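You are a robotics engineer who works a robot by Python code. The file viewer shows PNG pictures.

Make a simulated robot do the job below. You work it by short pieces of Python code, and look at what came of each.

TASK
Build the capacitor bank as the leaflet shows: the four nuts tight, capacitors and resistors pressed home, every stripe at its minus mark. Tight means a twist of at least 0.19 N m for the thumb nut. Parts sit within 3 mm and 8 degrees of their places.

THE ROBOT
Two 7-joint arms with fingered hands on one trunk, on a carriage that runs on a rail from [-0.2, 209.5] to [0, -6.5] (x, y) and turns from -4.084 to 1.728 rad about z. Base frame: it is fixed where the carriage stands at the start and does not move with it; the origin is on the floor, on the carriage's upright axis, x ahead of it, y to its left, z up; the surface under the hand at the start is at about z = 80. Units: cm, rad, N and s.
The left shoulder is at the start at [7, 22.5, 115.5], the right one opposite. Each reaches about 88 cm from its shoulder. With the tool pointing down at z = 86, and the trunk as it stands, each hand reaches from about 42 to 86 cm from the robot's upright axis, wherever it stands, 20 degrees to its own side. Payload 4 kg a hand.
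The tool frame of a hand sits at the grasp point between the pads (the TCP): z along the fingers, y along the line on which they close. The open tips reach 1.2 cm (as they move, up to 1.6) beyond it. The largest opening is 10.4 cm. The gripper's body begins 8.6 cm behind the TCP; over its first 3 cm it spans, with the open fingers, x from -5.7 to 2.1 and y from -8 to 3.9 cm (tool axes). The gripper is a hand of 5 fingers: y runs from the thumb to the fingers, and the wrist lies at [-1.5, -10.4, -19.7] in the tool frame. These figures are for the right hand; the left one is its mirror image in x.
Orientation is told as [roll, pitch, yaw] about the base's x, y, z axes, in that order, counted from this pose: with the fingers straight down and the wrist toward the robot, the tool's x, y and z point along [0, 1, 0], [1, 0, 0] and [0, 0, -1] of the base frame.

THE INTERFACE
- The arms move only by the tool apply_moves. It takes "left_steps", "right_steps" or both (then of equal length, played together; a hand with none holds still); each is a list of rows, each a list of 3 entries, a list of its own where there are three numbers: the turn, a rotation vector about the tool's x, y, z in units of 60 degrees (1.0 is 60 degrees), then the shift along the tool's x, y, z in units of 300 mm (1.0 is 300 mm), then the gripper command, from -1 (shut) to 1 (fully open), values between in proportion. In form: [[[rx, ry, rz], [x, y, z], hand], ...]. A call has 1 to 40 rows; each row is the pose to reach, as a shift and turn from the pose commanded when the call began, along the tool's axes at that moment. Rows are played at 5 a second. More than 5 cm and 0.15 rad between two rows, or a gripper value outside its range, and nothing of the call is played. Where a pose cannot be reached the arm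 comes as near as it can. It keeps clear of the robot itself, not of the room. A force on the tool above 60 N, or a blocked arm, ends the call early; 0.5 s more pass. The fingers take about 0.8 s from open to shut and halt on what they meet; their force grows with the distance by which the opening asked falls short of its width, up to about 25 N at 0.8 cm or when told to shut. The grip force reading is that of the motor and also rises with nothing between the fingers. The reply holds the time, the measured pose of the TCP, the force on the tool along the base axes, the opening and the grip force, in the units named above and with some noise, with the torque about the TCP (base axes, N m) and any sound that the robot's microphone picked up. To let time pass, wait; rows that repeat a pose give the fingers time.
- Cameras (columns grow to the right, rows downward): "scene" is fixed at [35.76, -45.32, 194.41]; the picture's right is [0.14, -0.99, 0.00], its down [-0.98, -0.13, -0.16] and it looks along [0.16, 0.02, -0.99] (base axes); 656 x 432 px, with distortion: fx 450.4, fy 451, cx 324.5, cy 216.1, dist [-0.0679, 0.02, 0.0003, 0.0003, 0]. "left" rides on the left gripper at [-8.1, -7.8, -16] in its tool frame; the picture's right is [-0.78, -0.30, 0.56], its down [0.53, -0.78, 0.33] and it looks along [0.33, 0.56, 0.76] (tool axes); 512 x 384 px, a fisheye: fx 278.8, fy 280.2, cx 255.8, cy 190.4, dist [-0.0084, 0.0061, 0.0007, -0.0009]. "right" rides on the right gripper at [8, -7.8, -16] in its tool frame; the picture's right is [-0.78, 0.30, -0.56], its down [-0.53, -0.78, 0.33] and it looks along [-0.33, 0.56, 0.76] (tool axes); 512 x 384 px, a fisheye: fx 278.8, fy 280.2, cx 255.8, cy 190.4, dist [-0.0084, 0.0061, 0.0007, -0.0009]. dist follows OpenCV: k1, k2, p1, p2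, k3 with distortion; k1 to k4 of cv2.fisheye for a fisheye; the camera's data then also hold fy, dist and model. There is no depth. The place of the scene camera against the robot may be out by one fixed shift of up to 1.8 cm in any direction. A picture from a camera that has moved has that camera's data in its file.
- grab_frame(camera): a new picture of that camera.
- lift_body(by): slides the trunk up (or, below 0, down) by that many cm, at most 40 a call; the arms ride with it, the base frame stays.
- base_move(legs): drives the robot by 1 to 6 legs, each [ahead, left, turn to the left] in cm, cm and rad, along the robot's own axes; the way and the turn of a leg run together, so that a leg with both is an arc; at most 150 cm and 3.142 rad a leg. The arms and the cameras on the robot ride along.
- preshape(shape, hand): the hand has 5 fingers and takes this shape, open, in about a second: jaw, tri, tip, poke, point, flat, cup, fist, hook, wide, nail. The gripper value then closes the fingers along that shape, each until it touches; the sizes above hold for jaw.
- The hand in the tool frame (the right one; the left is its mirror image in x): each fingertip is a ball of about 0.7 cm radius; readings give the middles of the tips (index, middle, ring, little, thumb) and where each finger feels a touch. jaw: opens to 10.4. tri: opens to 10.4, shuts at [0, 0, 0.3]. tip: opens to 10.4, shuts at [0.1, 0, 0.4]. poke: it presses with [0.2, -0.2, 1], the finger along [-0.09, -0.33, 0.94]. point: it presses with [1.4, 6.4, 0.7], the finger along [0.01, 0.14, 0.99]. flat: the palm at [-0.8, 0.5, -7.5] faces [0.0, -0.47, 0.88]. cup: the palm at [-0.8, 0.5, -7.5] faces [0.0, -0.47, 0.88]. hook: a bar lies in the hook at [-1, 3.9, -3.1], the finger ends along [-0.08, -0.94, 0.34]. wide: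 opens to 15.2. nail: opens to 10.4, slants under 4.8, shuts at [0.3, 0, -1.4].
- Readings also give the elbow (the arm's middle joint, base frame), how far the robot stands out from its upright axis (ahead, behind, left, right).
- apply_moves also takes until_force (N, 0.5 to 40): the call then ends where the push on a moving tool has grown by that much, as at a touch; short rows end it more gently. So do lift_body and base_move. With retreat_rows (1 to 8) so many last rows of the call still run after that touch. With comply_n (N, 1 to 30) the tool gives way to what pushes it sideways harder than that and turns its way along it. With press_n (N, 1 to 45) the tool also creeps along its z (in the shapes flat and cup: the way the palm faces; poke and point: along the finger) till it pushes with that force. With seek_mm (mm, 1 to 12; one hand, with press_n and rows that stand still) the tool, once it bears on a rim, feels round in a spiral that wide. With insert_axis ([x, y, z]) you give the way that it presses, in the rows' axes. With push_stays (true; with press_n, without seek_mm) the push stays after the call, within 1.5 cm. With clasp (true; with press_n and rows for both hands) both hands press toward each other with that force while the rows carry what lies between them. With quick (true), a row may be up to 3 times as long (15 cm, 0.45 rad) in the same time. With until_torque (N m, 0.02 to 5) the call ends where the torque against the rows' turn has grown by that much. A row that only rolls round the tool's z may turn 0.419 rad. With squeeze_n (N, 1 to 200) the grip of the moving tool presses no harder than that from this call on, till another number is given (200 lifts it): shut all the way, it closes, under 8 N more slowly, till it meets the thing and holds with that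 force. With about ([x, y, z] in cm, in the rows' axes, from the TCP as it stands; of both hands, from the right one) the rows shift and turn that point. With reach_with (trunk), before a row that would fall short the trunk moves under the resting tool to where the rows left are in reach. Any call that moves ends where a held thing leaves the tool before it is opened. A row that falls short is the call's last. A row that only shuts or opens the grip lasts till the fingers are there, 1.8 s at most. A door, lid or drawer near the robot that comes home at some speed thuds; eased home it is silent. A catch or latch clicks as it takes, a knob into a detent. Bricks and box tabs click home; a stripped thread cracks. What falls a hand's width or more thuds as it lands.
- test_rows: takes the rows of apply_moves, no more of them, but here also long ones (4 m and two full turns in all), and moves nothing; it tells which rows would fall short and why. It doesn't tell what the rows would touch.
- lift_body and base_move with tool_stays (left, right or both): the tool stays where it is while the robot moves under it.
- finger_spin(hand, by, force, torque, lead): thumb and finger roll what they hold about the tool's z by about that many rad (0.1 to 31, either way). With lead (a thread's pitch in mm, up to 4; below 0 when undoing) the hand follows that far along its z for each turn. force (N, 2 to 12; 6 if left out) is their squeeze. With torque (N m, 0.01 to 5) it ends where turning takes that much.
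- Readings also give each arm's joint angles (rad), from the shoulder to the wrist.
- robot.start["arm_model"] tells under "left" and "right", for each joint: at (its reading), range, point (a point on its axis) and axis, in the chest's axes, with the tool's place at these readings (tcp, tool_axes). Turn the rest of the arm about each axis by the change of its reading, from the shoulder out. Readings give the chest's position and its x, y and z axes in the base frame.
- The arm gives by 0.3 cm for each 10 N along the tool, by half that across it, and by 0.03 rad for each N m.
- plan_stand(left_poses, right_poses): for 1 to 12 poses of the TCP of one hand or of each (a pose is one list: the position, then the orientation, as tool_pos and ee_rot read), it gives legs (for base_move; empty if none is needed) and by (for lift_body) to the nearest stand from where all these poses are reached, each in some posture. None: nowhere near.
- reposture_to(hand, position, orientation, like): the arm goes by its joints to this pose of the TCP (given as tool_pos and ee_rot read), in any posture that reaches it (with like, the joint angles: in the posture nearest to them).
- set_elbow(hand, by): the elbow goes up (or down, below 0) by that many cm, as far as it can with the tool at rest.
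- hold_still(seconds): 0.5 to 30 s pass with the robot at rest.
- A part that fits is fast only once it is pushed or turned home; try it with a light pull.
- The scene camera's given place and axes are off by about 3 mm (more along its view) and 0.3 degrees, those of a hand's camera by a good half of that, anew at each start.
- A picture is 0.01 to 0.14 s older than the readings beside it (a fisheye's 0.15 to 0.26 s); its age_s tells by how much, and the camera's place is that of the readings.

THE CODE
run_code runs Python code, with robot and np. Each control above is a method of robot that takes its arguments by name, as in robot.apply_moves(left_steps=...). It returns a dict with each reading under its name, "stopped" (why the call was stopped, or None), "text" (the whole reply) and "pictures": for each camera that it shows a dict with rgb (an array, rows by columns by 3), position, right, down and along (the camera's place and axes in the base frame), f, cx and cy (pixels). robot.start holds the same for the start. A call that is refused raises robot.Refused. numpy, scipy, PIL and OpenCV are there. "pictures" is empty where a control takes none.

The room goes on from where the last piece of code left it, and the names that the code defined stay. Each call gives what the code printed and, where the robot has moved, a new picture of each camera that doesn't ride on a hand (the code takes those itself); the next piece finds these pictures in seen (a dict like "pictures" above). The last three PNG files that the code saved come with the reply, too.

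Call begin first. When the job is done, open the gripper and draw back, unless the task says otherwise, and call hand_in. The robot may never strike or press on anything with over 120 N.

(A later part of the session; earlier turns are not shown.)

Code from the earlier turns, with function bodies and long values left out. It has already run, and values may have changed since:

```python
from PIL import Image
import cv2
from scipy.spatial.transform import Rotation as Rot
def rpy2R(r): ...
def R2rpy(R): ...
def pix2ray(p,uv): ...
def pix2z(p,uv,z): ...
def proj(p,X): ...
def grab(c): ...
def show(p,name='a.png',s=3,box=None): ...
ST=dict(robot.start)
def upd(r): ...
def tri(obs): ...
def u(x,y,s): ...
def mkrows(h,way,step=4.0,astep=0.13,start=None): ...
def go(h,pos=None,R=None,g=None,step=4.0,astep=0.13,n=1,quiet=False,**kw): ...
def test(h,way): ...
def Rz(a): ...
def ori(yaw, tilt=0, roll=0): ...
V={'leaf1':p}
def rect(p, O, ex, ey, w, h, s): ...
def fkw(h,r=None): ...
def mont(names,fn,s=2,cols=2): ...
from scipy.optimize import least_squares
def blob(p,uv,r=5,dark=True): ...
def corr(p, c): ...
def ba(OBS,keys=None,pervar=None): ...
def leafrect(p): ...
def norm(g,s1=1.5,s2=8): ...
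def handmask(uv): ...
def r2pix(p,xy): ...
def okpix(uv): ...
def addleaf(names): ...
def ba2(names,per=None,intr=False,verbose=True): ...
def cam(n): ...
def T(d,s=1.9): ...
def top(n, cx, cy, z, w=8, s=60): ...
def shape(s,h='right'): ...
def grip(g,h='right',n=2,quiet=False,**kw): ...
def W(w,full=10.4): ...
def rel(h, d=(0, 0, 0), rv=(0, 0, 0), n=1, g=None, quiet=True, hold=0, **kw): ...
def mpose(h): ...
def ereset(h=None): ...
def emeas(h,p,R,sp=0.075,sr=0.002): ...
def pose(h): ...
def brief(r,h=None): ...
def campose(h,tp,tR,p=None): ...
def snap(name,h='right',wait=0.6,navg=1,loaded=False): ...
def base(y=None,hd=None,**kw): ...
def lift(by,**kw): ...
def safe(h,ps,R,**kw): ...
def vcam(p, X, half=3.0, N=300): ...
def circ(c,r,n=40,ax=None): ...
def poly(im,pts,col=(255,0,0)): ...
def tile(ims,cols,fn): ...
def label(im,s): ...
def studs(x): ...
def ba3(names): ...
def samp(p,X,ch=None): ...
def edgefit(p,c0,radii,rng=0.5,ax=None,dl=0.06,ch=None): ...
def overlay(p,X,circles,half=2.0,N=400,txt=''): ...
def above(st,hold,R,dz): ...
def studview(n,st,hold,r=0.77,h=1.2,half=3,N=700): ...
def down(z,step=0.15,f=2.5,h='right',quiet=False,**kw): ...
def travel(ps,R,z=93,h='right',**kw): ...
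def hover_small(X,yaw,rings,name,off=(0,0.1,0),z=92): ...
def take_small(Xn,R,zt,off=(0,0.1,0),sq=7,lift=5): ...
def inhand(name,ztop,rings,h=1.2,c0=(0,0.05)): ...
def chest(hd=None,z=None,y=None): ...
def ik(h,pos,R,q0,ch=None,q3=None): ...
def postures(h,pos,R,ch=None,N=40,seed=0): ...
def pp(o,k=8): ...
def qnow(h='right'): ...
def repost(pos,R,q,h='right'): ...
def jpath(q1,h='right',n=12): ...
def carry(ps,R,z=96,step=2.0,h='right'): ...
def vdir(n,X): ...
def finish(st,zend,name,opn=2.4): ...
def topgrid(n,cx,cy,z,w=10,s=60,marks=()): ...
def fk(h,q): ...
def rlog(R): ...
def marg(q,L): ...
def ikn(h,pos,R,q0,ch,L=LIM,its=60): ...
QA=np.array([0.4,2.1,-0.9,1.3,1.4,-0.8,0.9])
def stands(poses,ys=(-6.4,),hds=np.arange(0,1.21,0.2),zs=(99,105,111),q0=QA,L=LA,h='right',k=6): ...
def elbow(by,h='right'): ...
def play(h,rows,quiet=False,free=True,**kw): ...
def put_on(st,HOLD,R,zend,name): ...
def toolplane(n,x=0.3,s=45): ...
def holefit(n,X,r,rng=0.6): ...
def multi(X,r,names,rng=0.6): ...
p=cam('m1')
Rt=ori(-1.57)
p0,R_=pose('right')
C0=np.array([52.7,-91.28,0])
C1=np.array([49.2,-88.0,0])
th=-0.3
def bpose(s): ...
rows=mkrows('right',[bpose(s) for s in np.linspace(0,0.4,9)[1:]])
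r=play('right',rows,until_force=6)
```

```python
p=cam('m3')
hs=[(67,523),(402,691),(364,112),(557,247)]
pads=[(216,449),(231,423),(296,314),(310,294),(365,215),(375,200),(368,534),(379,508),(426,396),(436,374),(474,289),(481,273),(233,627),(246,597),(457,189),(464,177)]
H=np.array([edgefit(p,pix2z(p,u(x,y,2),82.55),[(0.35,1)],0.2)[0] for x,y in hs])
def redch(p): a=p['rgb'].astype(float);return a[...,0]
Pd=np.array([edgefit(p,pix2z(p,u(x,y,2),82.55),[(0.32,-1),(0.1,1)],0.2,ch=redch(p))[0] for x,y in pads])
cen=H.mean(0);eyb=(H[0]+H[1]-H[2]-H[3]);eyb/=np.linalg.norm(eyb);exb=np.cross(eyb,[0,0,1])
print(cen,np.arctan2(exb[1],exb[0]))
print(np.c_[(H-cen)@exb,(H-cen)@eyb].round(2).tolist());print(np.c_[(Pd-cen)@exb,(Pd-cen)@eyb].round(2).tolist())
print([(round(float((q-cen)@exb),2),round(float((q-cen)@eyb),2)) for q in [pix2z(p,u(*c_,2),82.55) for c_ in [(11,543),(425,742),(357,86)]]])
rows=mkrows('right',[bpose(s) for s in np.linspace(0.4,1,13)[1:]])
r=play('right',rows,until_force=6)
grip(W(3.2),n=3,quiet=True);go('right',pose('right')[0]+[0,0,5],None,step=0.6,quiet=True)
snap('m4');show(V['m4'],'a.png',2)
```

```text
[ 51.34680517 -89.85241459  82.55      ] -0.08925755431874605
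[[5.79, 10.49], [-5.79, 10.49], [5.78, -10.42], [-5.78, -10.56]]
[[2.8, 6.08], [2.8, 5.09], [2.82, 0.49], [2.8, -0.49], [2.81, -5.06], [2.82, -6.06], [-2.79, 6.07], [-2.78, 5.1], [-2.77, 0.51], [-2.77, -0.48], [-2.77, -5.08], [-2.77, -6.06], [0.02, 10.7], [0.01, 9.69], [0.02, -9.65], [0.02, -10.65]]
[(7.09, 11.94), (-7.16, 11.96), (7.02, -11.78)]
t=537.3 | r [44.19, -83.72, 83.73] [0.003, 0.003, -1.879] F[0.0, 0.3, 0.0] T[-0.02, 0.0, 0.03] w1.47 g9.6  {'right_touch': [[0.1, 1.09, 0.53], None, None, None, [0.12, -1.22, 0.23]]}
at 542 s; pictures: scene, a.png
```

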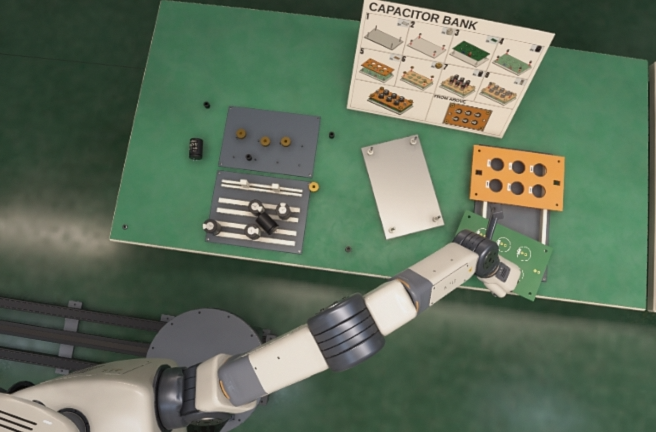

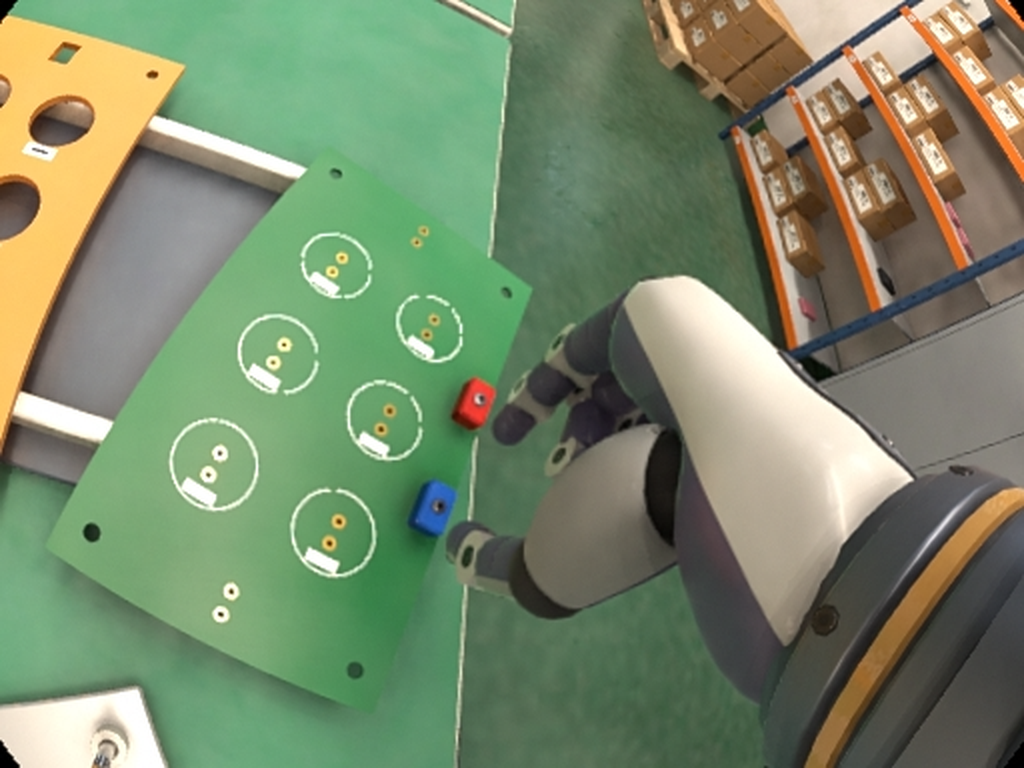

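```python
HOLES=np.array([[5.8,10.5,0],[-5.8,10.5,0],[5.8,-10.5,0],[-5.8,-10.5,0]])
CAPS=np.array([[x,y,0] for x in(2.8,-2.8) for y in (5.6,0,-5.6)])
PADS=np.array([c_+[0,d,0] for c_ in list(CAPS)+[np.array([0,10.2,0]),np.array([0,-10.2,0])] for d in(.5,-.5)])
GF=[(h_,[(0.35,1)],None,4.0) for h_ in HOLES]+[(q,[(0.32,-1),(0.1,1)],'r',7.0) for q in PADS]
OF=[(h_,[(0.35,1)],None,5.0) for h_ in HOLES]+[(q,[(1.8,1)],'r',5.5) for q in CAPS]
def track(n,C,Rb,F=GF,rng=0.45,planar=False,skip=(),its=2,verbose=True):
    p=cam(n);C=np.array(C,float);rc=redch(p)
    for it in range(its):
        X=[];U=[];ids=[]
        for i,(f,rings,ch,smin) in enumerate(F):
            if i in skip: continue
            Y=C+Rb@f;uv=proj(p,Y)
            if not(10<uv[0]<502 and 10<uv[1]<374): continue
            Y2,s=edgefit(p,Y,rings,rng if it==0 else 0.2,ax=Rb[:,2],ch=rc if ch else None)
            if s>smin: X.append(f);U.append(proj(p,Y2));ids.append(i)
        X=np.array(X);U=np.array(U)
        def res(x):
            Rn=Rot.from_rotvec(x[:3]).as_matrix()@Rb
            return np.r_[(proj(p,C+x[3:]+X@Rn.T)-U).ravel(),(np.array([x[0],x[1],x[5]])*1e3 if planar else [])]
        s=least_squares(res,np.zeros(6),loss='cauchy',f_scale=0.3)
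        C=C+s.x[3:];Rb=Rot.from_rotvec(s.x[:3]).as_matrix()@Rb
    e=np.linalg.norm(s.fun[:2*len(X)].reshape(-1,2),axis=1)
    if verbose: print(n,'C',C.round(2),'rpy',Rot.from_matrix(Rb).as_euler('xyz').round(4),'n',len(X),'inl',int((e<0.6).sum()),'med err',np.median(e).round(2),[i for i,x in zip(ids,e) if x<0.6 and i<4])
    return C,Rb
def bdraw(n,C,Rb,F=GF,s=2.5,extra=()):
    p=cam(n);im=cv2.resize(p['rgb'],None,fx=s,fy=s,interpolation=cv2.INTER_CUBIC)
    def P(X): return (proj(p,X)+.5)*s-.5
    for f,rings,_,_ in F: poly(im,P(circ(C+Rb@f,rings[0][0],ax=Rb[:,2])))
    o=np.array([[7.15,11.9,0],[7.15,-11.9,0],[-7.15,-11.9,0],[-7.15,11.9,0],[7.15,11.9,0]])
    for a,b in zip(o[:-1],o[1:]): poly(im,P(C+np.linspace(a,b,20)@Rb.T),(255,255,0))
    for X,r in extra: poly(im,P(circ(X,r)),(0,0,255))
    return im
c0=pix2z(cam('m4'),[u(*q,2) for q in [(92,532),(355,670),(336,173),(507,292)]],82.55);e_=c0[0]+c0[1]-c0[2]-c0[3]
CG,RG=track('m4',c0.mean(0),Rz(np.arctan2(e_[1],e_[0])-np.pi/2))
CG,RG=track('m4',[*CG[:2],82.55],Rz(np.arctan2(RG[1,0],RG[0,0])),planar=True)
thG=np.arctan2(RG[1,0],RG[0,0])
for rho in(0,-0.08,-0.15):
    Rw=ori(thG,0,rho);Tw=CG+RG@[0,0.4,-0.1]-Rw@np.array([0,0,-1.15]);print(rho,Tw.round(2))
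    stands([(Tw+[0,0,5],Rw),(Tw,Rw)],hds=(0.0,0.1,0.2,0.3,0.4),zs=(100,103,106),q0=QA,k=3)
```

```text
m4 C [ 49.3  -88.08  82.55] rpy [-0.0016  0.0003 -0.2906] n 20 inl 20 med err 0.11 [0, 1, 2, 3]
m4 C [ 49.3  -88.08  82.55] rpy [-0.     -0.     -0.2906] n 20 inl 20 med err 0.11 [0, 1, 2, 3]
0 [ 49.42 -87.7   81.3 ]
m0.06 y-6.4 hd0.30 z100 [[0.49, 1.68, -0.53, 0.32, 2.08, -1.17, -0.79, 24.0, -58.0, 103.0], [1.13, 1.66, -1.26, 0.39, 2.15, -1.08, -0.8, 23.0, -59.0, 101.0]]
m0.05 y-6.4 hd0.30 z103 [[0.99, 1.66, -1.02, 0.37, 2.05, -1.12, -0.78, 23.0, -59.0, 105.0], [1.52, 1.65, -1.7, 0.38, 2.21, -1.03, -0.83, 23.0, -59.0, 103.0]]
m0.03 y-6.4 hd0.40 z106 [[1.71, 1.67, -1.49, 0.13, 1.86, -1.17, -0.95, 27.0, -56.0, 106.0], [2.43, 1.7, -2.0, 0.12, 1.66, -1.12, -0.99, 27.0, -56.0, 103.0]]
-0.08 [ 49.39 -87.78  81.3 ]
m0.23 y-6.4 hd0.40 z106 [[1.62, 1.83, -1.56, 0.49, 1.88, -1.04, -0.77, 22.0, -58.0, 106.0], [2.06, 1.84, -1.83, 0.46, 1.72, -1.02, -0.81, 23.0, -57.0, 102.0]]
m0.23 y-6.4 hd0.40 z103 [[1.42, 1.83, -1.38, 0.48, 1.91, -1.08, -0.76, 22.0, -58.0, 104.0], [1.82, 1.83, -1.67, 0.49, 1.79, -1.04, -0.78, 22.0, -58.0, 101.0]]
m0.22 y-6.4 hd0.40 z100 [[1.21, 1.82, -1.18, 0.44, 1.95, -1.12, -0.76, 23.0, -57.0, 103.0], [1.6, 1.83, -1.5, 0.49, 1.85, -1.06, -0.76, 22.0, -58.0, 100.0]]
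-0.15 [ 49.37 -87.86  81.31]
m0.28 y-6.4 hd0.40 z103 [[1.38, 1.88, -1.42, 0.62, 1.9, -0.99, -0.69, 20.0, -58.0, 105.0], [1.72, 1.88, -1.67, 0.63, 1.78, -0.95, -0.7, 20.0, -58.0, 102.0]]
m0.28 y-6.4 hd0.40 z106 [[1.54, 1.88, -1.57, 0.63, 1.87, -0.95, -0.7, 20.0, -58.0, 106.0], [1.92, 1.89, -1.82, 0.61, 1.72, -0.93, -0.73, 21.0, -58.0, 103.0]]
m0.28 y-6.4 hd0.40 z100 [[1.22, 1.89, -1.26, 0.6, 1.92, -1.04, -0.69, 21.0, -58.0, 104.0], [1.53, 1.88, -1.52, 0.63, 1.83, -0.98, -0.69, 20.0, -58.0, 100.0]]
at 542 s; pictures: none, as the robot has not moved
```

```python
go('right',[46,-84,93],ori(-1.2),step=1.0,astep=0.06,quiet=True)
base(hd=0.4,tool_stays='right');lift(-3,tool_stays='right');print(qnow(),ST['right_elbow'])
Rw=ori(thG,0,-0.1);TIPW=np.array([0,0,-1.12])
Tw=CG+RG@[0,0.3,-0.2]-Rw@TIPW
safe('right',Tw+[-1,2,10],Rw,step=1.0,astep=0.06,quiet=True);print(qnow(),ST['right_elbow'])
shape('wide');grip(1.0,n=4)
safe('right',Tw+[0,0,3],Rw,step=0.5,quiet=True);print(qnow(),ST['right_elbow'])
snap('n1');C_,R_=track('n1',CG,RG,planar=True);p=cam('n1');print(p['tR'].T@(C_-p['tp']))
Image.fromarray(bdraw('n1',C_,R_)).save('a.png')
```

```text
t=546.2 | l [27.64, 44.26, 108.12] [0.0, 0.002, 0.693] F[-0.1, 0.1, -0.3] T[-0.03, -0.01, 0.02] w10.38 g0.2 | r [45.84, -84.19, 93.01] [0.001, -0.002, -1.201] F[0.2, 0.3, 0.3] T[-0.01, -0.02, -0.03] w3.49 g0.1  
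[-0.12, -6.2, 0.399] [-0.01, -6.43, 105.24]
t=548.0 | l [27.81, 44.26, 105.3] [0.0, 0.002, 0.693] F[0.5, 0.3, -1.6] T[-0.03, 0.0, 0.03] w10.38 g0.1 | r [45.86, -84.21, 93.02] [0.003, -0.004, -1.201] F[0.3, 0.8, -0.1] T[0.0, 0.0, 0.03] w3.49 g0.0  
[0.02, -6.49, 102.24]
[ 0.29   2.274 -1.347  1.161  2.279 -0.634  0.607] [20.59, -51.82, 122.31]
[ 0.934  2.012 -1.281  0.742  2.264 -0.976 -0.677] [18.13, -57.59, 110.63]
wide 15.01 [[0.56, 8.06, -1.34], [-1.01, 7.78, -1.06], [-2.67, 7.58, -1.16], [-4.63, 6.87, -2.8], [-0.11, -8.34, -1.31]]
w 15.1 f 0.1 [[0.58, 8.19, -1.4], [-1.1, 8.32, -1.36], [-2.69, 8.32, -1.71], [-4.56, 7.76, -3.87], [-0.03, -8.32, -1.48]] [0.2, -0.2, -0.6] {}
[ 1.134  1.857 -1.506  0.546  2.314 -0.935 -0.808] [21.79, -57.89, 105.65]
n1 C [ 49.23 -87.9   82.55] rpy [-0.0001 -0.     -0.2912] n 13 inl 12 med err 0.12 [0, 1]
[ 0.09165063 -0.07651583  1.71949305]
at 558 s; pictures: scene, a.png
```

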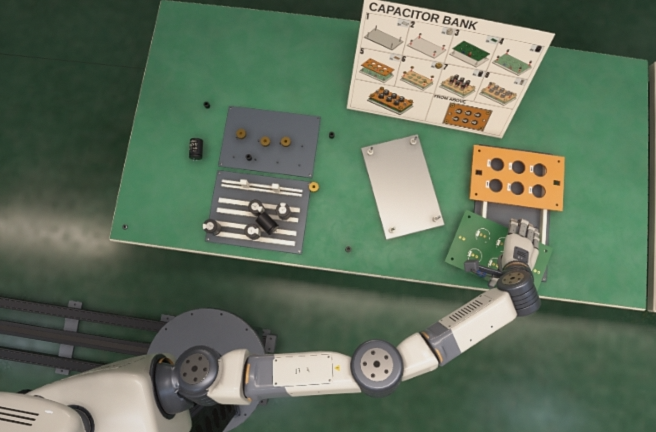

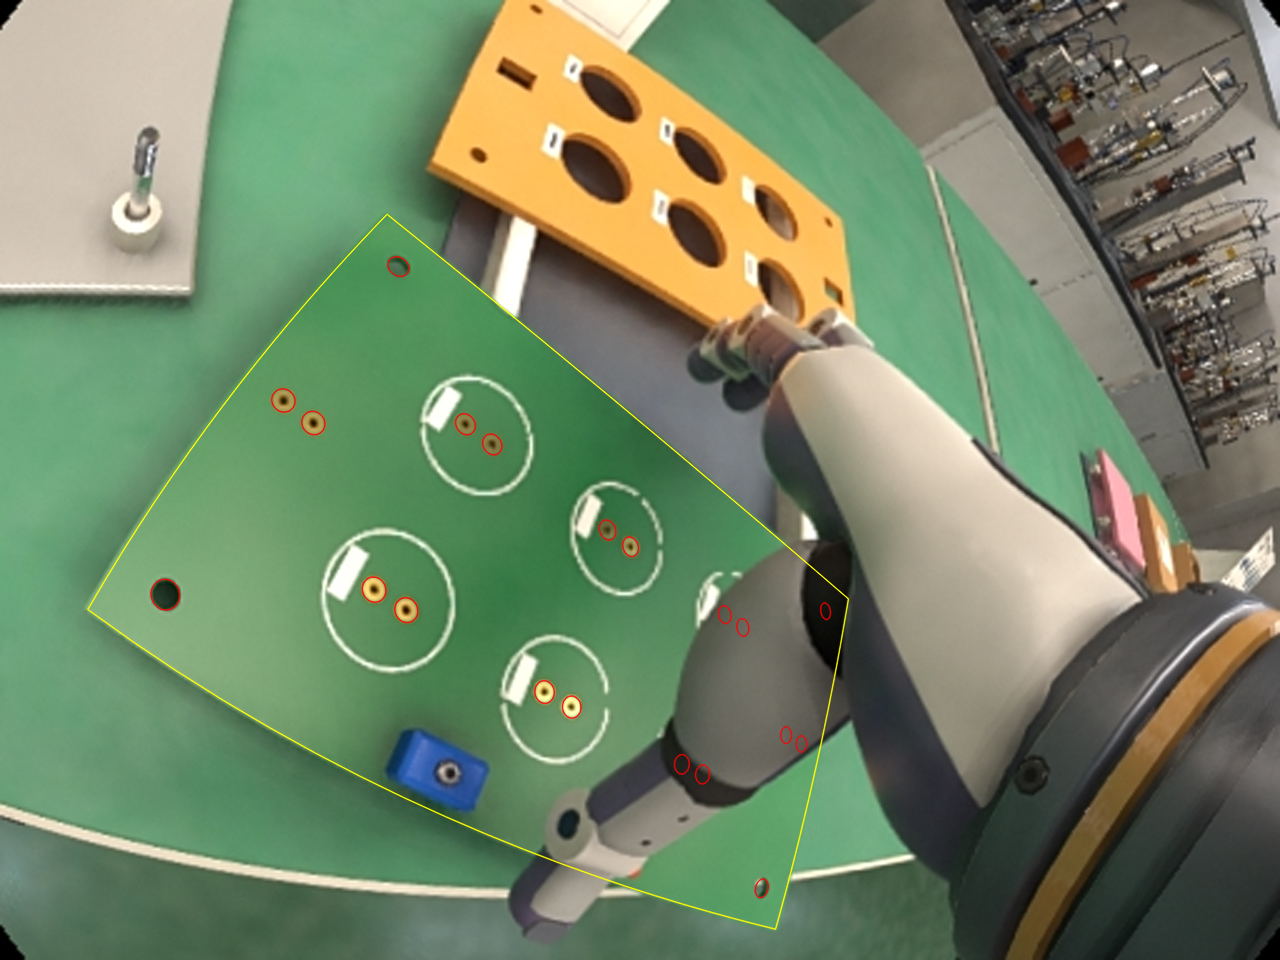

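```python
CG,RG=C_,R_
Tw=CG+RG@[0,0.3,-0.2]-Rw@TIPW
r=go('right',Tw,Rw,step=0.2,until_force=2.5)
snap('n2');C_,R_=track('n2',CG,RG);p=cam('n2');print(p['tR'].T@(C_-p['tp']))
r=grip(-1,n=4,squeeze_n=8)
r=upd(robot.hold_still(seconds=0.6));brief(r,'right');print(ST['right_fingertips'])
snap('n3',loaded=True,wait=0);C_,R_=track('n3',CG,RG);p=cam('n3');print(p['tR'].T@(C_-p['tp']))
Image.fromarray(bdraw('n3',C_,R_,s=2)).save('a.png')
```

```text
t=562.0 | r [49.48, -87.81, 81.31] [-0.096, -0.001, -0.292] F[-0.6, 0.0, 0.3] T[-0.02, 0.03, -0.01] w15.10 g0.1  {'right_touch': [None, None, None, None, [0.15, -7.34, -1.31]]}
n2 C [ 49.23 -87.94  82.49] rpy [-0.001  -0.0022 -0.29  ] n 14 inl 14 med err 0.05 [0, 1, 3]
[-0.32782913 -0.08969464 -1.25919113]
w 14.27 f 5.5 [[0.72, 7.61, -0.99], [-1.08, 7.68, -0.81], [-2.68, 7.63, -1.03], [-4.27, 6.87, -2.82], [-0.01, -8.08, -1.19]] [0.0, 0.5, 3.7] {'right_touch': [[0.76, 7.04, -1.32], [-1.17, 7.09, -0.81], [-2.75, 7.13, -0.86], None, [0.02, -7.31, -1.21]]}
t=564.4 | r [49.31, -87.79, 81.66] [-0.096, 0.004, -0.294] F[-0.9, 0.9, 3.6] T[0.07, 0.15, -0.01] w14.34 g5.3  {'right_mean force': [0.45, -0.01, 2.42], 'right_touch': [[0.66, 7.12, -1.28], [-1.08, 7.1, -0.95], [-2.7, 7.1, -0.93], None, [-0.05, -7.3, -1.27]]}
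[[0.72, 7.61, -0.99], [-1.08, 7.68, -0.81], [-2.68, 7.63, -1.03], [-4.34, 6.78, -2.79], [-0.01, -8.08, -1.19]]
n3 C [ 49.18 -87.91  82.59] rpy [-0.0019 -0.0046 -0.2943] n 15 inl 15 med err 0.2 [0, 1, 3]
[-0.31122571 -0.07991716 -1.13073721]
at 564 s; pictures: scene, a.png
```

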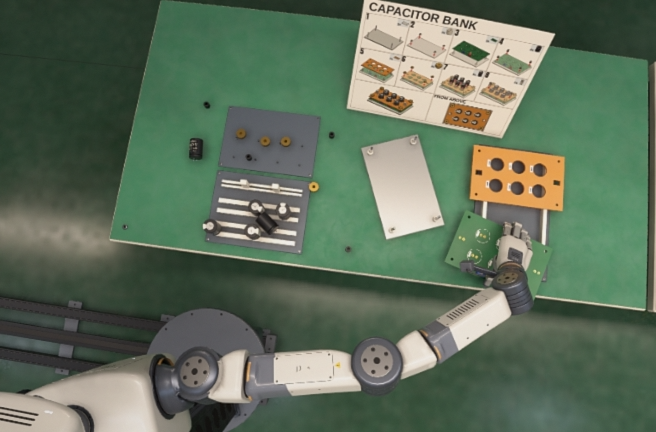

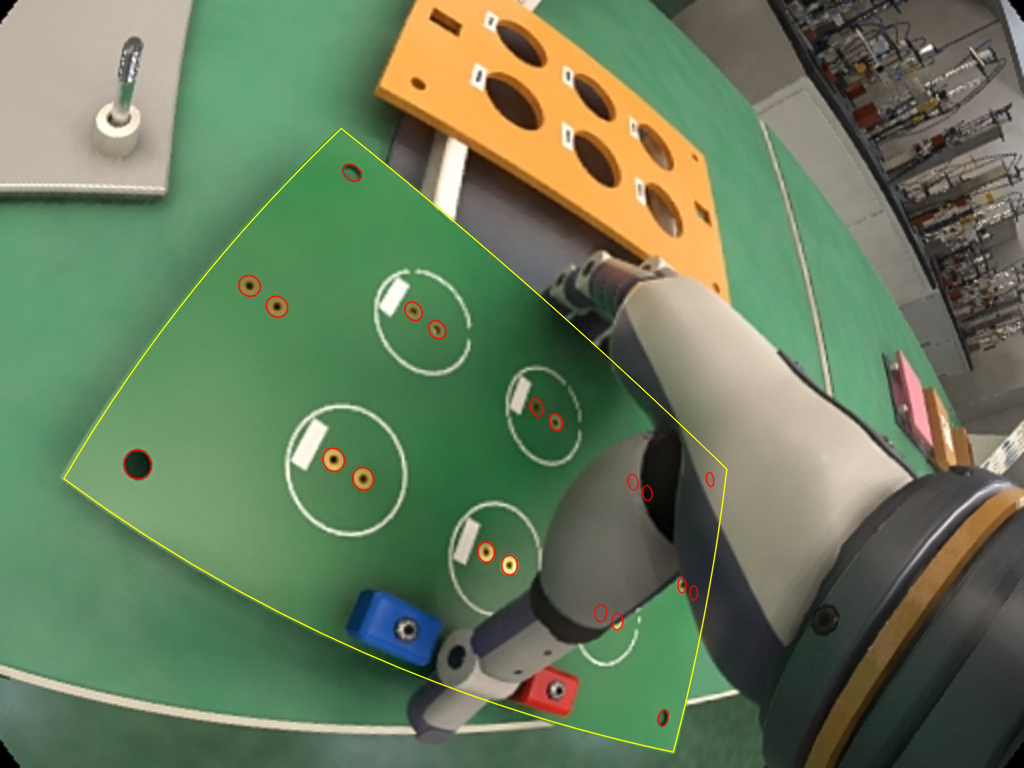

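```python
def bhand(n,F=GF,verbose=True,**kw):
    global BH
    p=cam(n);C,Rb=track(n,p['tp']+p['tR']@BH[0],p['tR']@BH[1],F,verbose=verbose,**kw);BH=(p['tR'].T@(C-p['tp']),p['tR'].T@Rb)
    if verbose: print('   in hand',BH[0].round(2),ST['right_finger_force'],ST['right_gripper_width'],ST.get('right_mean force'))
    return C,Rb
p=cam('n3');BH=(p['tR'].T@(C_-p['tp']),p['tR'].T@R_)
rel('right',(0,0,0.15),n=2)
r=grip(-1,n=3,squeeze_n=14)
rel('right',(0,0,0.6),n=6,quiet=False)
for i in range(3):
    snap('n4',wait=1.5,loaded=True);bhand('n4')
print(ST['right_fingertips'],ST['right_touch'])
```

```text
w 14.26 f 4.9 [[0.65, 7.67, -0.92], [-1.08, 7.68, -0.81], [-2.72, 7.7, -1.19], [-4.34, 6.78, -2.79], [-0.01, -8.08, -1.19]] [0.7, 0.5, 1.9] {'right_touch': [[0.67, 7.07, -1.22], [-1.11, 7.12, -0.76], None, None, [-0.02, -7.29, -1.06]]}
t=567.7 | r [49.43, -87.68, 82.31] [-0.094, 0.003, -0.294] F[1.1, -0.5, 2.6] T[0.1, 0.12, 0.01] w13.59 g8.4  {'right_touch': [[0.61, 6.64, -1.06], None, None, None, [-0.03, -7.44, -0.11]]}
n4 C [ 45.87 -75.46  95.03] rpy [1.0797 0.7826 0.906 ] n 1 inl 1 med err 0.0 []
   in hand [  9.42  -6.82 -13.31] 14.0 12.14 [1.88, -0.39, 7.98]
Traceback (most recent call last):
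  File "code77", line 12, in <module>
    snap('n4',wait=1.5,loaded=True);bhand('n4')
                                    ~~~~~^^^^^^
  File "code77", line 4, in bhand
    p=cam(n);C,Rb=track(n,p['tp']+p['tR']@BH[0],p['tR']@BH[1],F,verbose=verbose,**kw);BH=(p['tR'].T@(C-p['tp']),p['tR'].T@Rb)
                  ~~~~~^^^^^^^^^^^^^^^^^^^^^^^^^^^^^^^^^^^^^^^^^^^^^^^^^^^^^^^^^^^^^^
  File "code74", line 21, in track
    s=least_squares(res,np.zeros(6),loss='cauchy',f_scale=0.3)
  File "code74", line 20, in res
    return np.r_[(proj(p,C+x[3:]+X@Rn.T)-U).ravel(),(np.array([x[0],x[1],x[5]])*1e3 if planar else [])]
                                 ~^~~~~
ValueError: matmul: Input operand 1 has a mismatch in its core dimension 0, with gufunc signature (n?,k),(k,m?)->(n?,m?) (size 3 is different from 0)
at 571 s; pictures: scene
```

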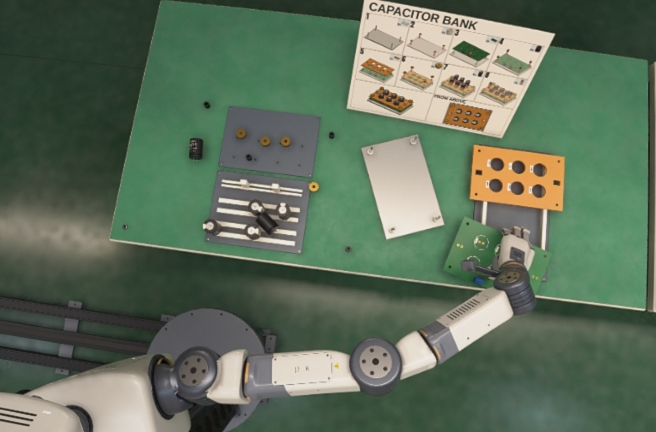

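```python
brief(ST,'right');print(ST['right_fingertips'])
show(V['n4'],'a.png',2);show(grab('scene'),'b.png',6,(430,190,580,320))
```

```text
t=570.7 | r [49.2, -87.64, 82.75] [-0.096, 0.009, -0.297] F[3.6, -0.2, 15.5] T[0.22, 0.57, 0.01] w10.71 g13.7  {'right_mean force': [2.66, -0.45, 13.66], 'right_touch': [[0.71, 5.23, -0.98], [-1.08, 5.46, -0.51], None, None, [-0.1, -6.46, 0.63]], 'right hand out of reach, approached as far as the arm can': 'row 1'}
[[0.49, 6.17, 0.19], [-1.12, 5.74, 0.26], [-2.66, 7.53, -0.97], [-4.34, 5.45, -1.83], [-0.32, -5.93, 0.06]]
at 571 s; pictures: a.png, b.png
```

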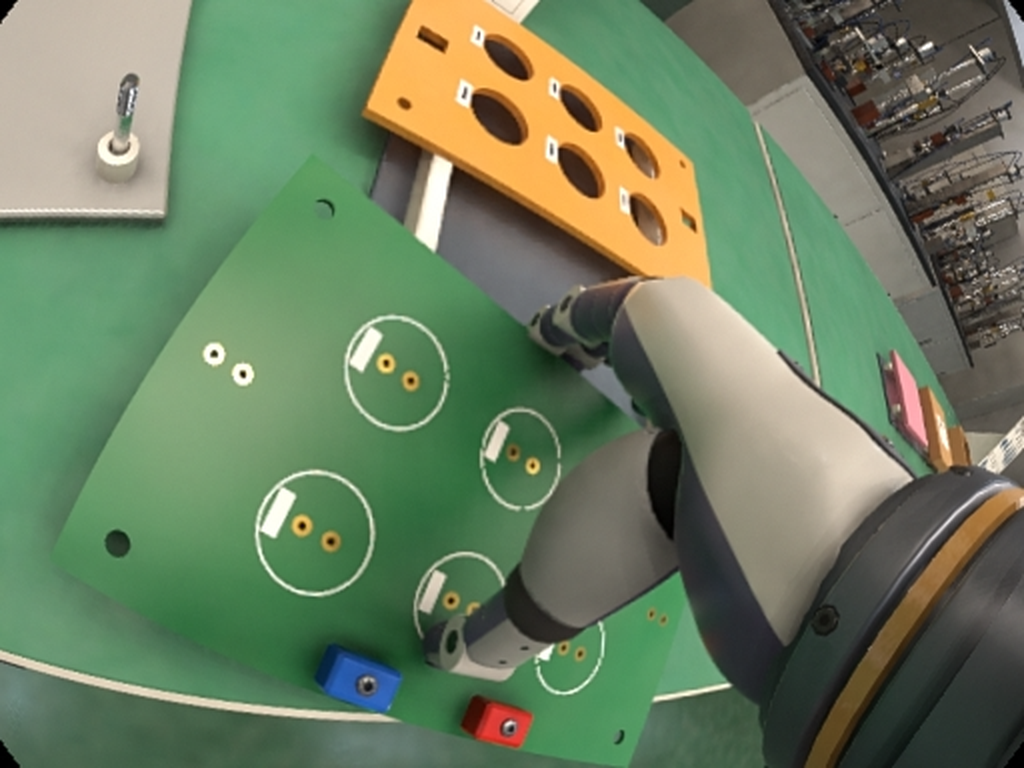

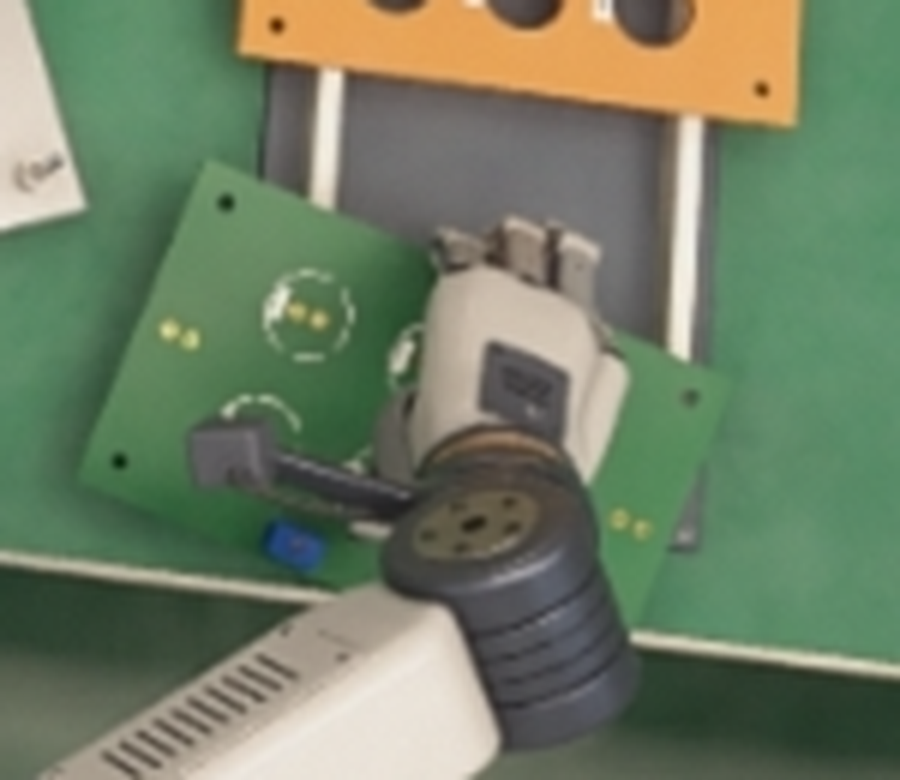

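```python
p=cam('n4')
U=np.array([u(*q,2) for q in [(325,208),(117,543),(620,736),(214,354),(243,374),(386,363),(410,380),(301,525),(330,541),(513,453),(533,465)]])
X=np.array([HOLES[0],HOLES[1],HOLES[3],PADS[12],PADS[13],PADS[0],PADS[1],PADS[6],PADS[7],PADS[2],PADS[3]])
def pnp(p,X,U,C,Rb):
    s=least_squares(lambda x:(proj(p,C+x[3:]+X@(Rot.from_rotvec(x[:3]).as_matrix()@Rb).T)-U).ravel(),np.zeros(6))
    print('pnp rms',np.std(s.fun).round(2));return C+s.x[3:],Rot.from_rotvec(s.x[:3]).as_matrix()@Rb
C_,R_=pnp(p,X,U,CG,RG);C_,R_=track('n4',C_,R_)
for q in [[7.15,11.9,0],[7.15,-11.9,0],[-7.15,-11.9,0],[-7.15,11.9,0]]: print((C_+R_@q).round(2))
print(p['tR'].T@(C_-p['tp']),qnow())
```

```text
pnp rms 0.26
n4 C [ 47.49 -87.54  82.71] rpy [ 0.0376 -0.137  -0.2654] n 17 inl 17 med err 0.13 [0, 1, 3]
[ 57.38 -77.91  84.13]
[  51.26 -100.89   83.24]
[ 37.59 -97.17  81.29]
[ 43.71 -74.19  82.17]
[-0.46249537 -1.64884817  0.07509187] [ 1.183  1.841 -1.581  0.539  2.325 -0.923 -0.805]
at 571 s; pictures: none, as the robot has not moved
```

```python
ereset('right');p0,Ra=pose('right');d=np.array([1.6,-0.1,0.5])
rows=[[[0,0,0],(Ra.T@(d*s)/30).tolist(),float(0.42+0.28*s)] for s in np.linspace(0.12,1,8)]
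r=play('right',rows,free=False)
r=rel('right',(0,0,2.5),n=5,quiet=False);ereset('right')
snap('n5');C_,R_=track('n5',[47.5,-87.5,82.55],Rz(-0.265),rng=0.7)
Image.fromarray(bdraw('n5',C_,R_,s=2)).save('a.png')
```

```text
t=572.7 | r [50.84, -87.86, 82.47] [-0.095, 0.002, -0.292] F[0.0, 0.3, 0.7] T[-0.01, -0.01, -0.01] w12.87 g0.1  {'right_touch': [None, None, None, None, [0.28, -7.22, 0.17]]}
t=574.1 | r [50.69, -87.91, 85.05] [-0.097, 0.0, -0.292] F[-1.5, 0.4, 0.0] T[-0.01, -0.01, 0.02] w12.92 g0.0  
n5 C [ 46.69 -87.45  82.33] rpy [ 0.0115  0.0341 -0.2922] n 3 inl 3 med err 0.0 []
at 575 s; pictures: scene, a.png
```

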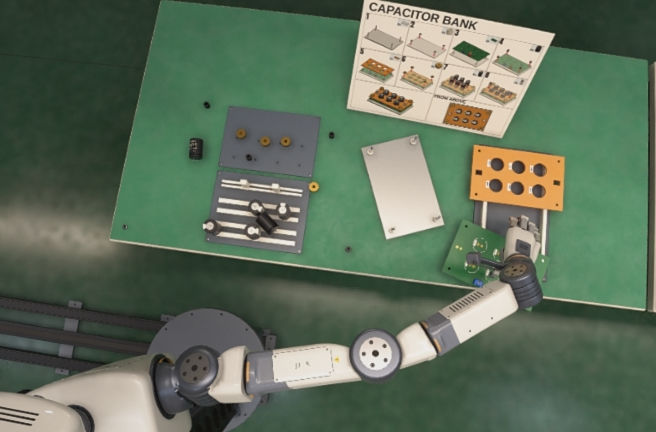

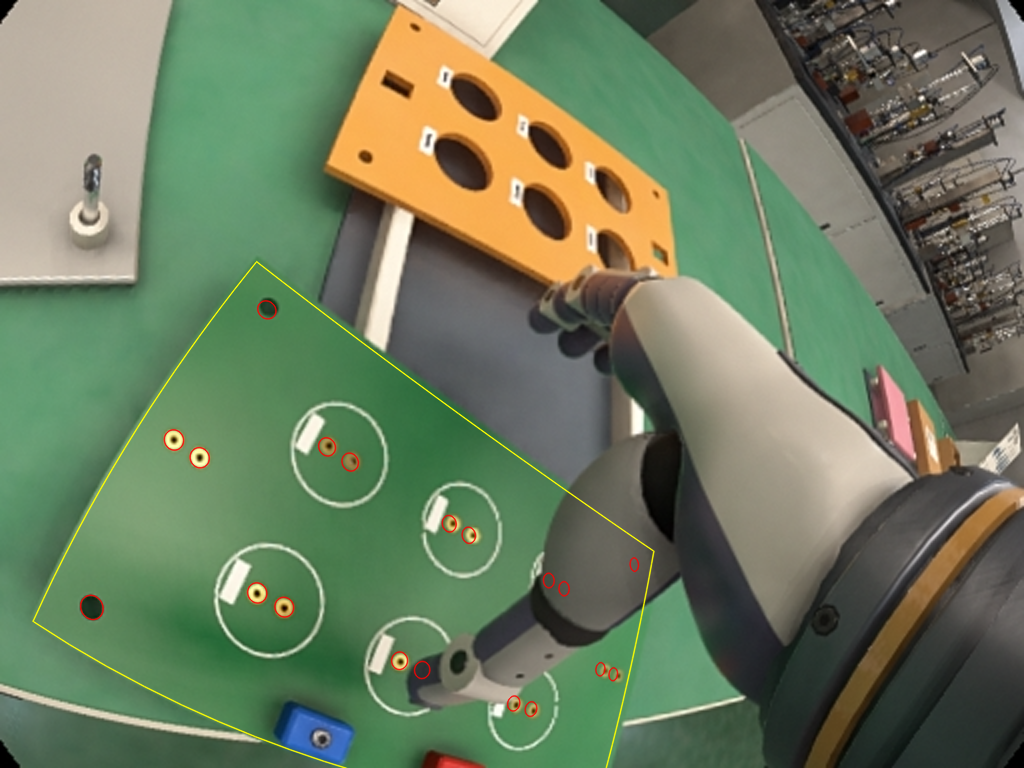

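```python
go('right',[48,-85,91],Rw,step=0.7,quiet=True)
shape('tri');grip(W(3.4),n=4,squeeze_n=200)
Rc=ori(-0.29,0.25)
safe('right',[41.5,-84,88.5],Rc,step=0.8,astep=0.05,quiet=True);print(qnow(),ST['right_elbow'])
snap('n6',navg=2);CG,RG=track('n6',[46.7,-87.45,82.55],Rz(-0.285),rng=0.5)
p=cam('n6')
def boardview(n,C,Rb,c0,h,w=6,s=80):
    p=cam(n);im=np.ascontiguousarray(rect(p,C+Rb@np.array([c0[0]+w/2,c0[1]+w/2,h]),-Rb[:,1],-Rb[:,0],w,w,s))
    for a in np.arange(np.ceil(c0[0]-w/2),c0[0]+w/2):
        cv2.putText(im,'%d'%a,(2,int((c0[0]+w/2-a)*s)+4),0,0.4,(255,255,0),1)
        for b in np.arange(np.ceil(c0[1]-w/2),c0[1]+w/2): cv2.circle(im,(int((c0[1]+w/2-b)*s),int((c0[0]+w/2-a)*s)),1,(255,0,0),-1)
    for b in np.arange(np.ceil(c0[1]-w/2),c0[1]+w/2): cv2.putText(im,'%d'%b,(int((c0[1]+w/2-b)*s)-6,12),0,0.4,(255,255,0),1)
    return im
Image.fromarray(bdraw('n6',CG,RG,s=2)).save('a.png')
C4,R4=track('m4',[49.3,-88.08,82.55],Rz(-0.29));C3,R3_=track('n2',[49.23,-87.94,82.5],Rz(-0.29))
tile([boardview('m4',C4,R4,(-6,2.5),1.1),boardview('n2',C3,R3_,(-6,2.5),1.1),boardview('n2',C3,R3_,(-6,2.5),0)],3,'b.png')
```

```text
tri 9.49 [[0.91, 5.92, 0.18], [-0.92, 6.0, 0.4], [-2.62, -0.63, -4.98], [-3.61, -0.81, -5.59], [-0.02, -5.95, 0.17]]
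w 3.38 f 0.2 [[0.75, 2.47, 0.36], [-0.91, 2.41, 0.39], [-2.53, -0.66, -5.64], [-3.58, -0.74, -6.14], [0.06, -2.45, 0.3]] [-0.8, 0.2, -0.8] {}
[ 1.337  2.325 -1.553  1.136  2.36  -0.761 -0.775] [5.83, -56.79, 106.84]
n6 C [ 46.77 -87.42  82.51] rpy [ 0.0001  0.0012 -0.2909] n 9 inl 9 med err 0.11 [1, 3]
m4 C [ 49.3  -88.08  82.55] rpy [-0.0016  0.0003 -0.2905] n 20 inl 20 med err 0.1 [0, 1, 2, 3]
n2 C [ 49.23 -87.94  82.49] rpy [-0.0011 -0.002  -0.2901] n 14 inl 14 med err 0.09 [0, 1, 3]
at 583 s; pictures: scene, a.png, b.png
```

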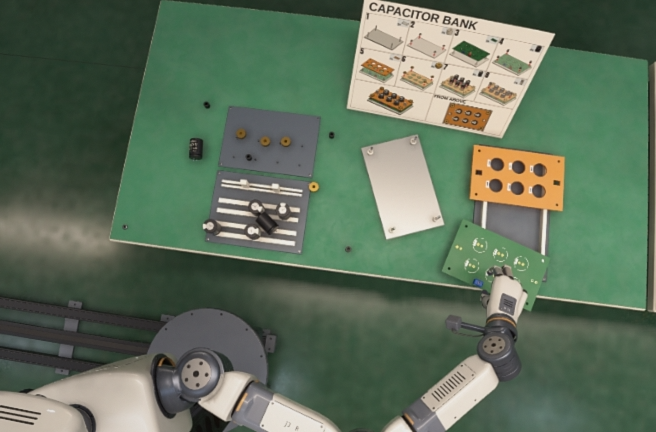

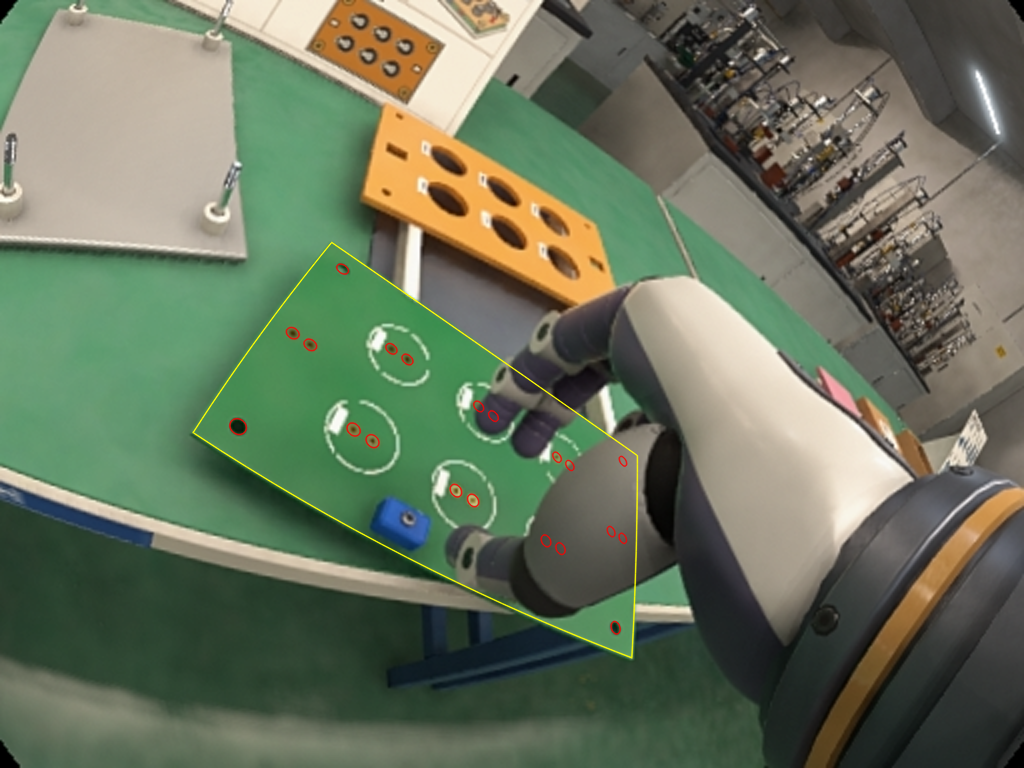

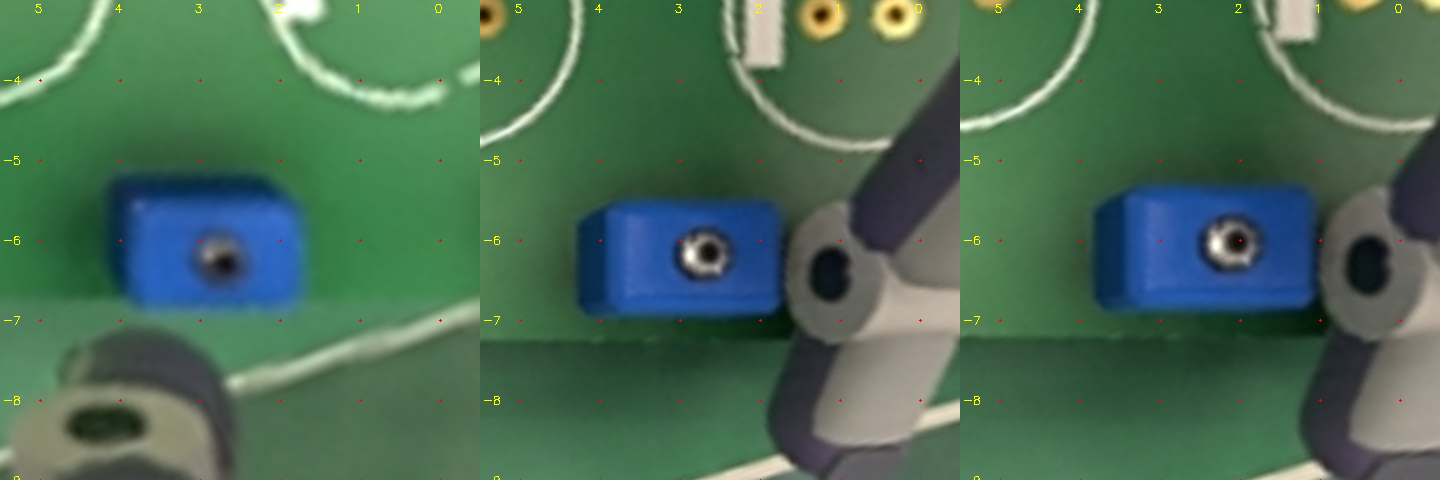

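```python
thG=np.arctan2(RG[1,0],RG[0,0]);RG=Rz(thG);Rc=ori(thG,0.25)
Tc=CG+RG@[-6.5,2.8,0.72]
go('right',Tc+[0,0,2],Rc,step=0.5,quiet=True)
snap('n7');C_,R_=track('n7',CG,RG,rng=0.3)
Tc=C_+RG@[-6.5,2.8,0.72]
r=go('right',Tc,Rc,step=0.25,until_force=2.5)
snap('n8');C_,R_=track('n8',C_,RG,rng=0.3);p=cam('n8');print('TCP in board',R_.T@(p['tp']-C_))
BH=(p['tR'].T@(C_-p['tp']),p['tR'].T@R_)
tile([vcam(p,p['tp'],4,600)[0]],1,'a.png')
```

```text
n7 C [ 46.72 -87.4   82.51] rpy [-0.0028 -0.005  -0.2954] n 9 inl 8 med err 0.14 [1, 3]
t=587.8 | r [41.32, -82.76, 83.3] [-0.002, -0.254, -0.286] F[-0.3, 0.4, -0.3] T[-0.03, 0.02, -0.03] w3.38 g0.1  
n8 C [ 46.68 -87.41  82.57] rpy [-0.0017 -0.0031 -0.2955] n 6 inl 6 med err 0.14 [0, 1]
TCP in board [-6.49897407  2.8206028   0.71588782]
at 588 s; pictures: scene, a.png
```

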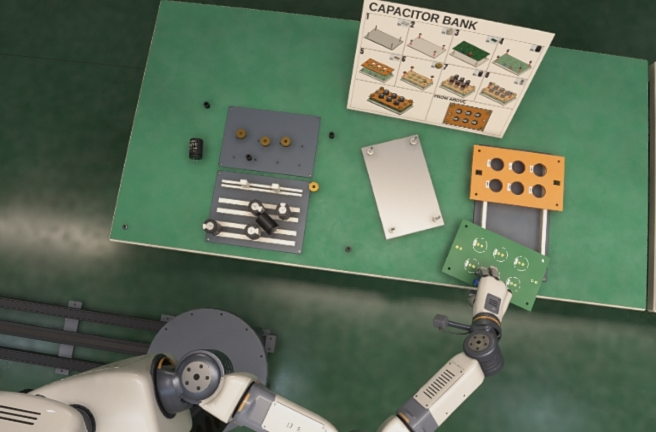

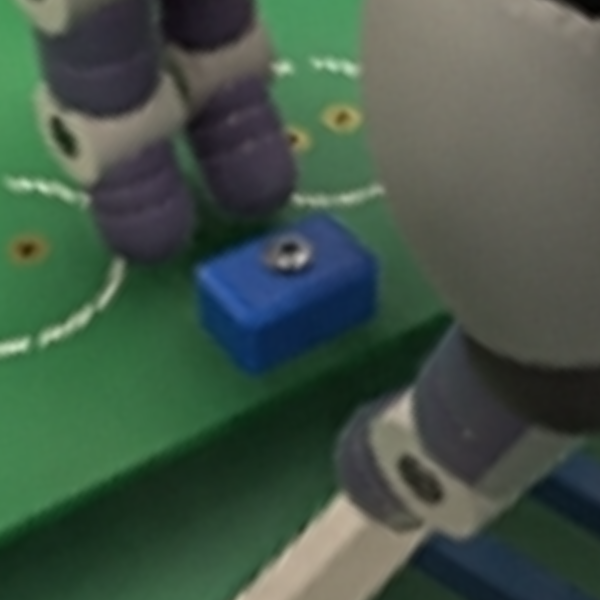

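```python
GF=[(h_,[(0.35,1)],None,3.0) for h_ in HOLES]+[(q,[(0.32,-1),(0.1,1)],'r',5.0) for q in PADS]
track.__defaults__=(GF,)+track.__defaults__[1:];bhand.__defaults__=(GF,True)
rel('right',RG@[0.12,0,0])
r=grip(-1,n=4,squeeze_n=6)
snap('n9',loaded=True);bhand('n9');brief(ST,'right')
tile([vcam(cam('n9'),cam('n9')['tp'],4,600)[0]],1,'a.png')
```

```text
w 1.3 f 6.0 [[0.79, 1.3, 0.4], [-0.88, 1.2, 0.36], [-2.4, -0.67, -6.1], [-3.6, -0.77, -6.74], [-0.04, -1.28, 0.31]] [0.6, 0.7, 0.2] {'right_touch': [[0.81, 0.67, 0.19], [-0.87, 0.68, 0.27], None, None, [-0.08, -0.82, 0.5]]}
n9 C [ 46.74 -87.41  82.59] rpy [ 0.0262 -0.0913 -0.2944] n 9 inl 9 med err 0.18 [0, 1]
   in hand [-2.87  5.98  2.22] 5.6 1.3 [-0.19, 0.44, 0.11]
t=591.7 | r [41.42, -82.86, 83.21] [-0.002, -0.252, -0.286] F[0.4, 0.7, 0.1] T[0.01, 0.03, -0.01] w1.30 g5.6  {'right_mean force': [-0.19, 0.44, 0.11], 'right_touch': [[0.79, 0.75, 0.14], [-0.9, 0.71, 0.33], None, None, [-0.03, -0.74, 0.5]], 'right hand out of reach, approached as far as the arm can': 'row 1'}
at 592 s; pictures: scene, a.png
```

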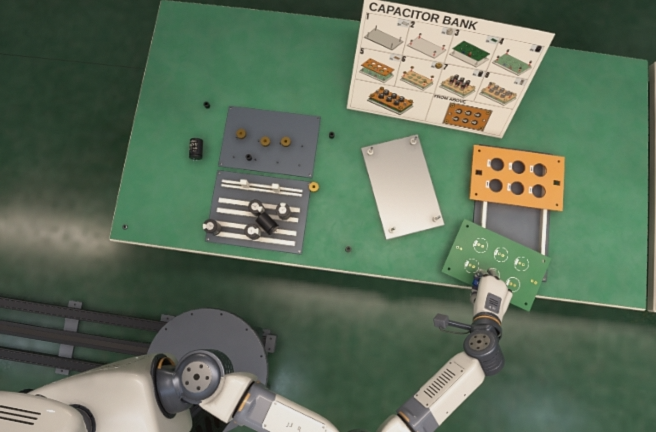

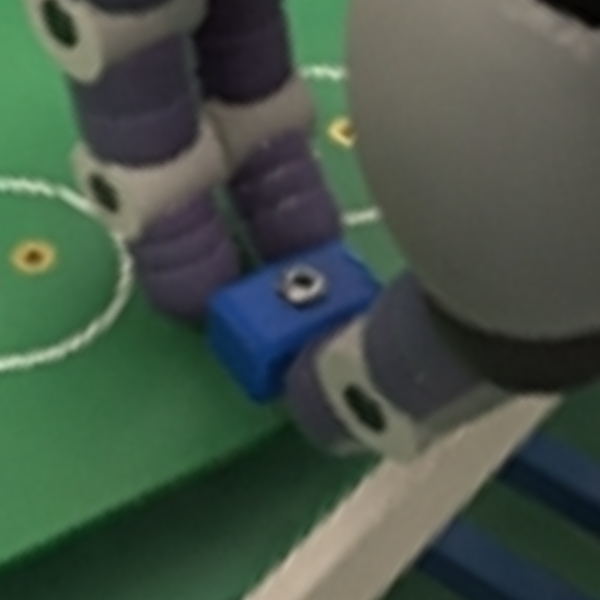

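```python
KEEP=set(robot.start.keys())
def upd(r):
    if 'time' in r:
        for k in [k for k in ST if k not in KEEP]: del ST[k]
    for k,v in r.items():
        if k!='pictures': ST[k]=v
    return r
def hand_for(C,Rb):
    R=Rb@BH[1].T;return np.array(C)-R@BH[0],R
ps,R=hand_for([46.9,-87.45,82.58],RG)
r=go('right',ps,R,step=0.15,astep=0.02,until_force=4)
snap('n10',loaded=True);bhand('n10')
ps2,R2_=hand_for([50.3,-88.3,82.58],RG)
r=go('right',ps+[3.4,-0.85,0],R,step=0.3,until_force=4)
snap('n11',loaded=True);C_,R_=bhand('n11');brief(ST,'right')
```

```text
t=593.3 | r [41.56, -82.9, 83.74] [-0.025, -0.16, -0.279] F[0.7, -0.7, -1.2] T[0.0, 0.01, 0.01] w1.30 g5.7  {'right_touch': [[0.77, 0.69, 0.16], [-0.92, 0.7, 0.25], None, None, [0.06, -0.76, 0.34]]}
n10 C [ 46.73 -87.56  82.55] rpy [-0.0071 -0.0134 -0.3009] n 7 inl 7 med err 0.22 [0, 1]
   in hand [-2.94  5.99  2.18] 6.4 1.3 [0.11, 0.08, -1.48]
t=596.6 | r [45.12, -83.66, 83.86] [-0.025, -0.16, -0.28] F[0.2, 0.0, -0.5] T[0.06, 0.02, -0.02] w1.19 g5.8  {'right_touch': [[0.93, 0.8, 0.31], [-0.98, 0.64, 0.29], None, None, [-0.12, -0.82, 0.37]]}
n11 C [ 49.99 -88.52  82.57] rpy [ 0.0052  0.0121 -0.354 ] n 6 inl 6 med err 0.05 [1]
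   in hand [-3.22  5.72  2.19] 5.7 1.19 [-0.29, -0.16, -0.98]
t=597.2 | r [45.08, -83.68, 83.81] [-0.025, -0.159, -0.28] F[0.1, 0.3, -0.9] T[-0.03, 0.05, 0.01] w1.19 g5.7  {'right_mean force': [-0.29, -0.16, -0.98], 'right_touch': [[0.87, 0.86, 0.31], [-0.91, 0.58, 0.25], None, None, [-0.13, -0.81, 0.45]]}
at 597 s; pictures: scene
```

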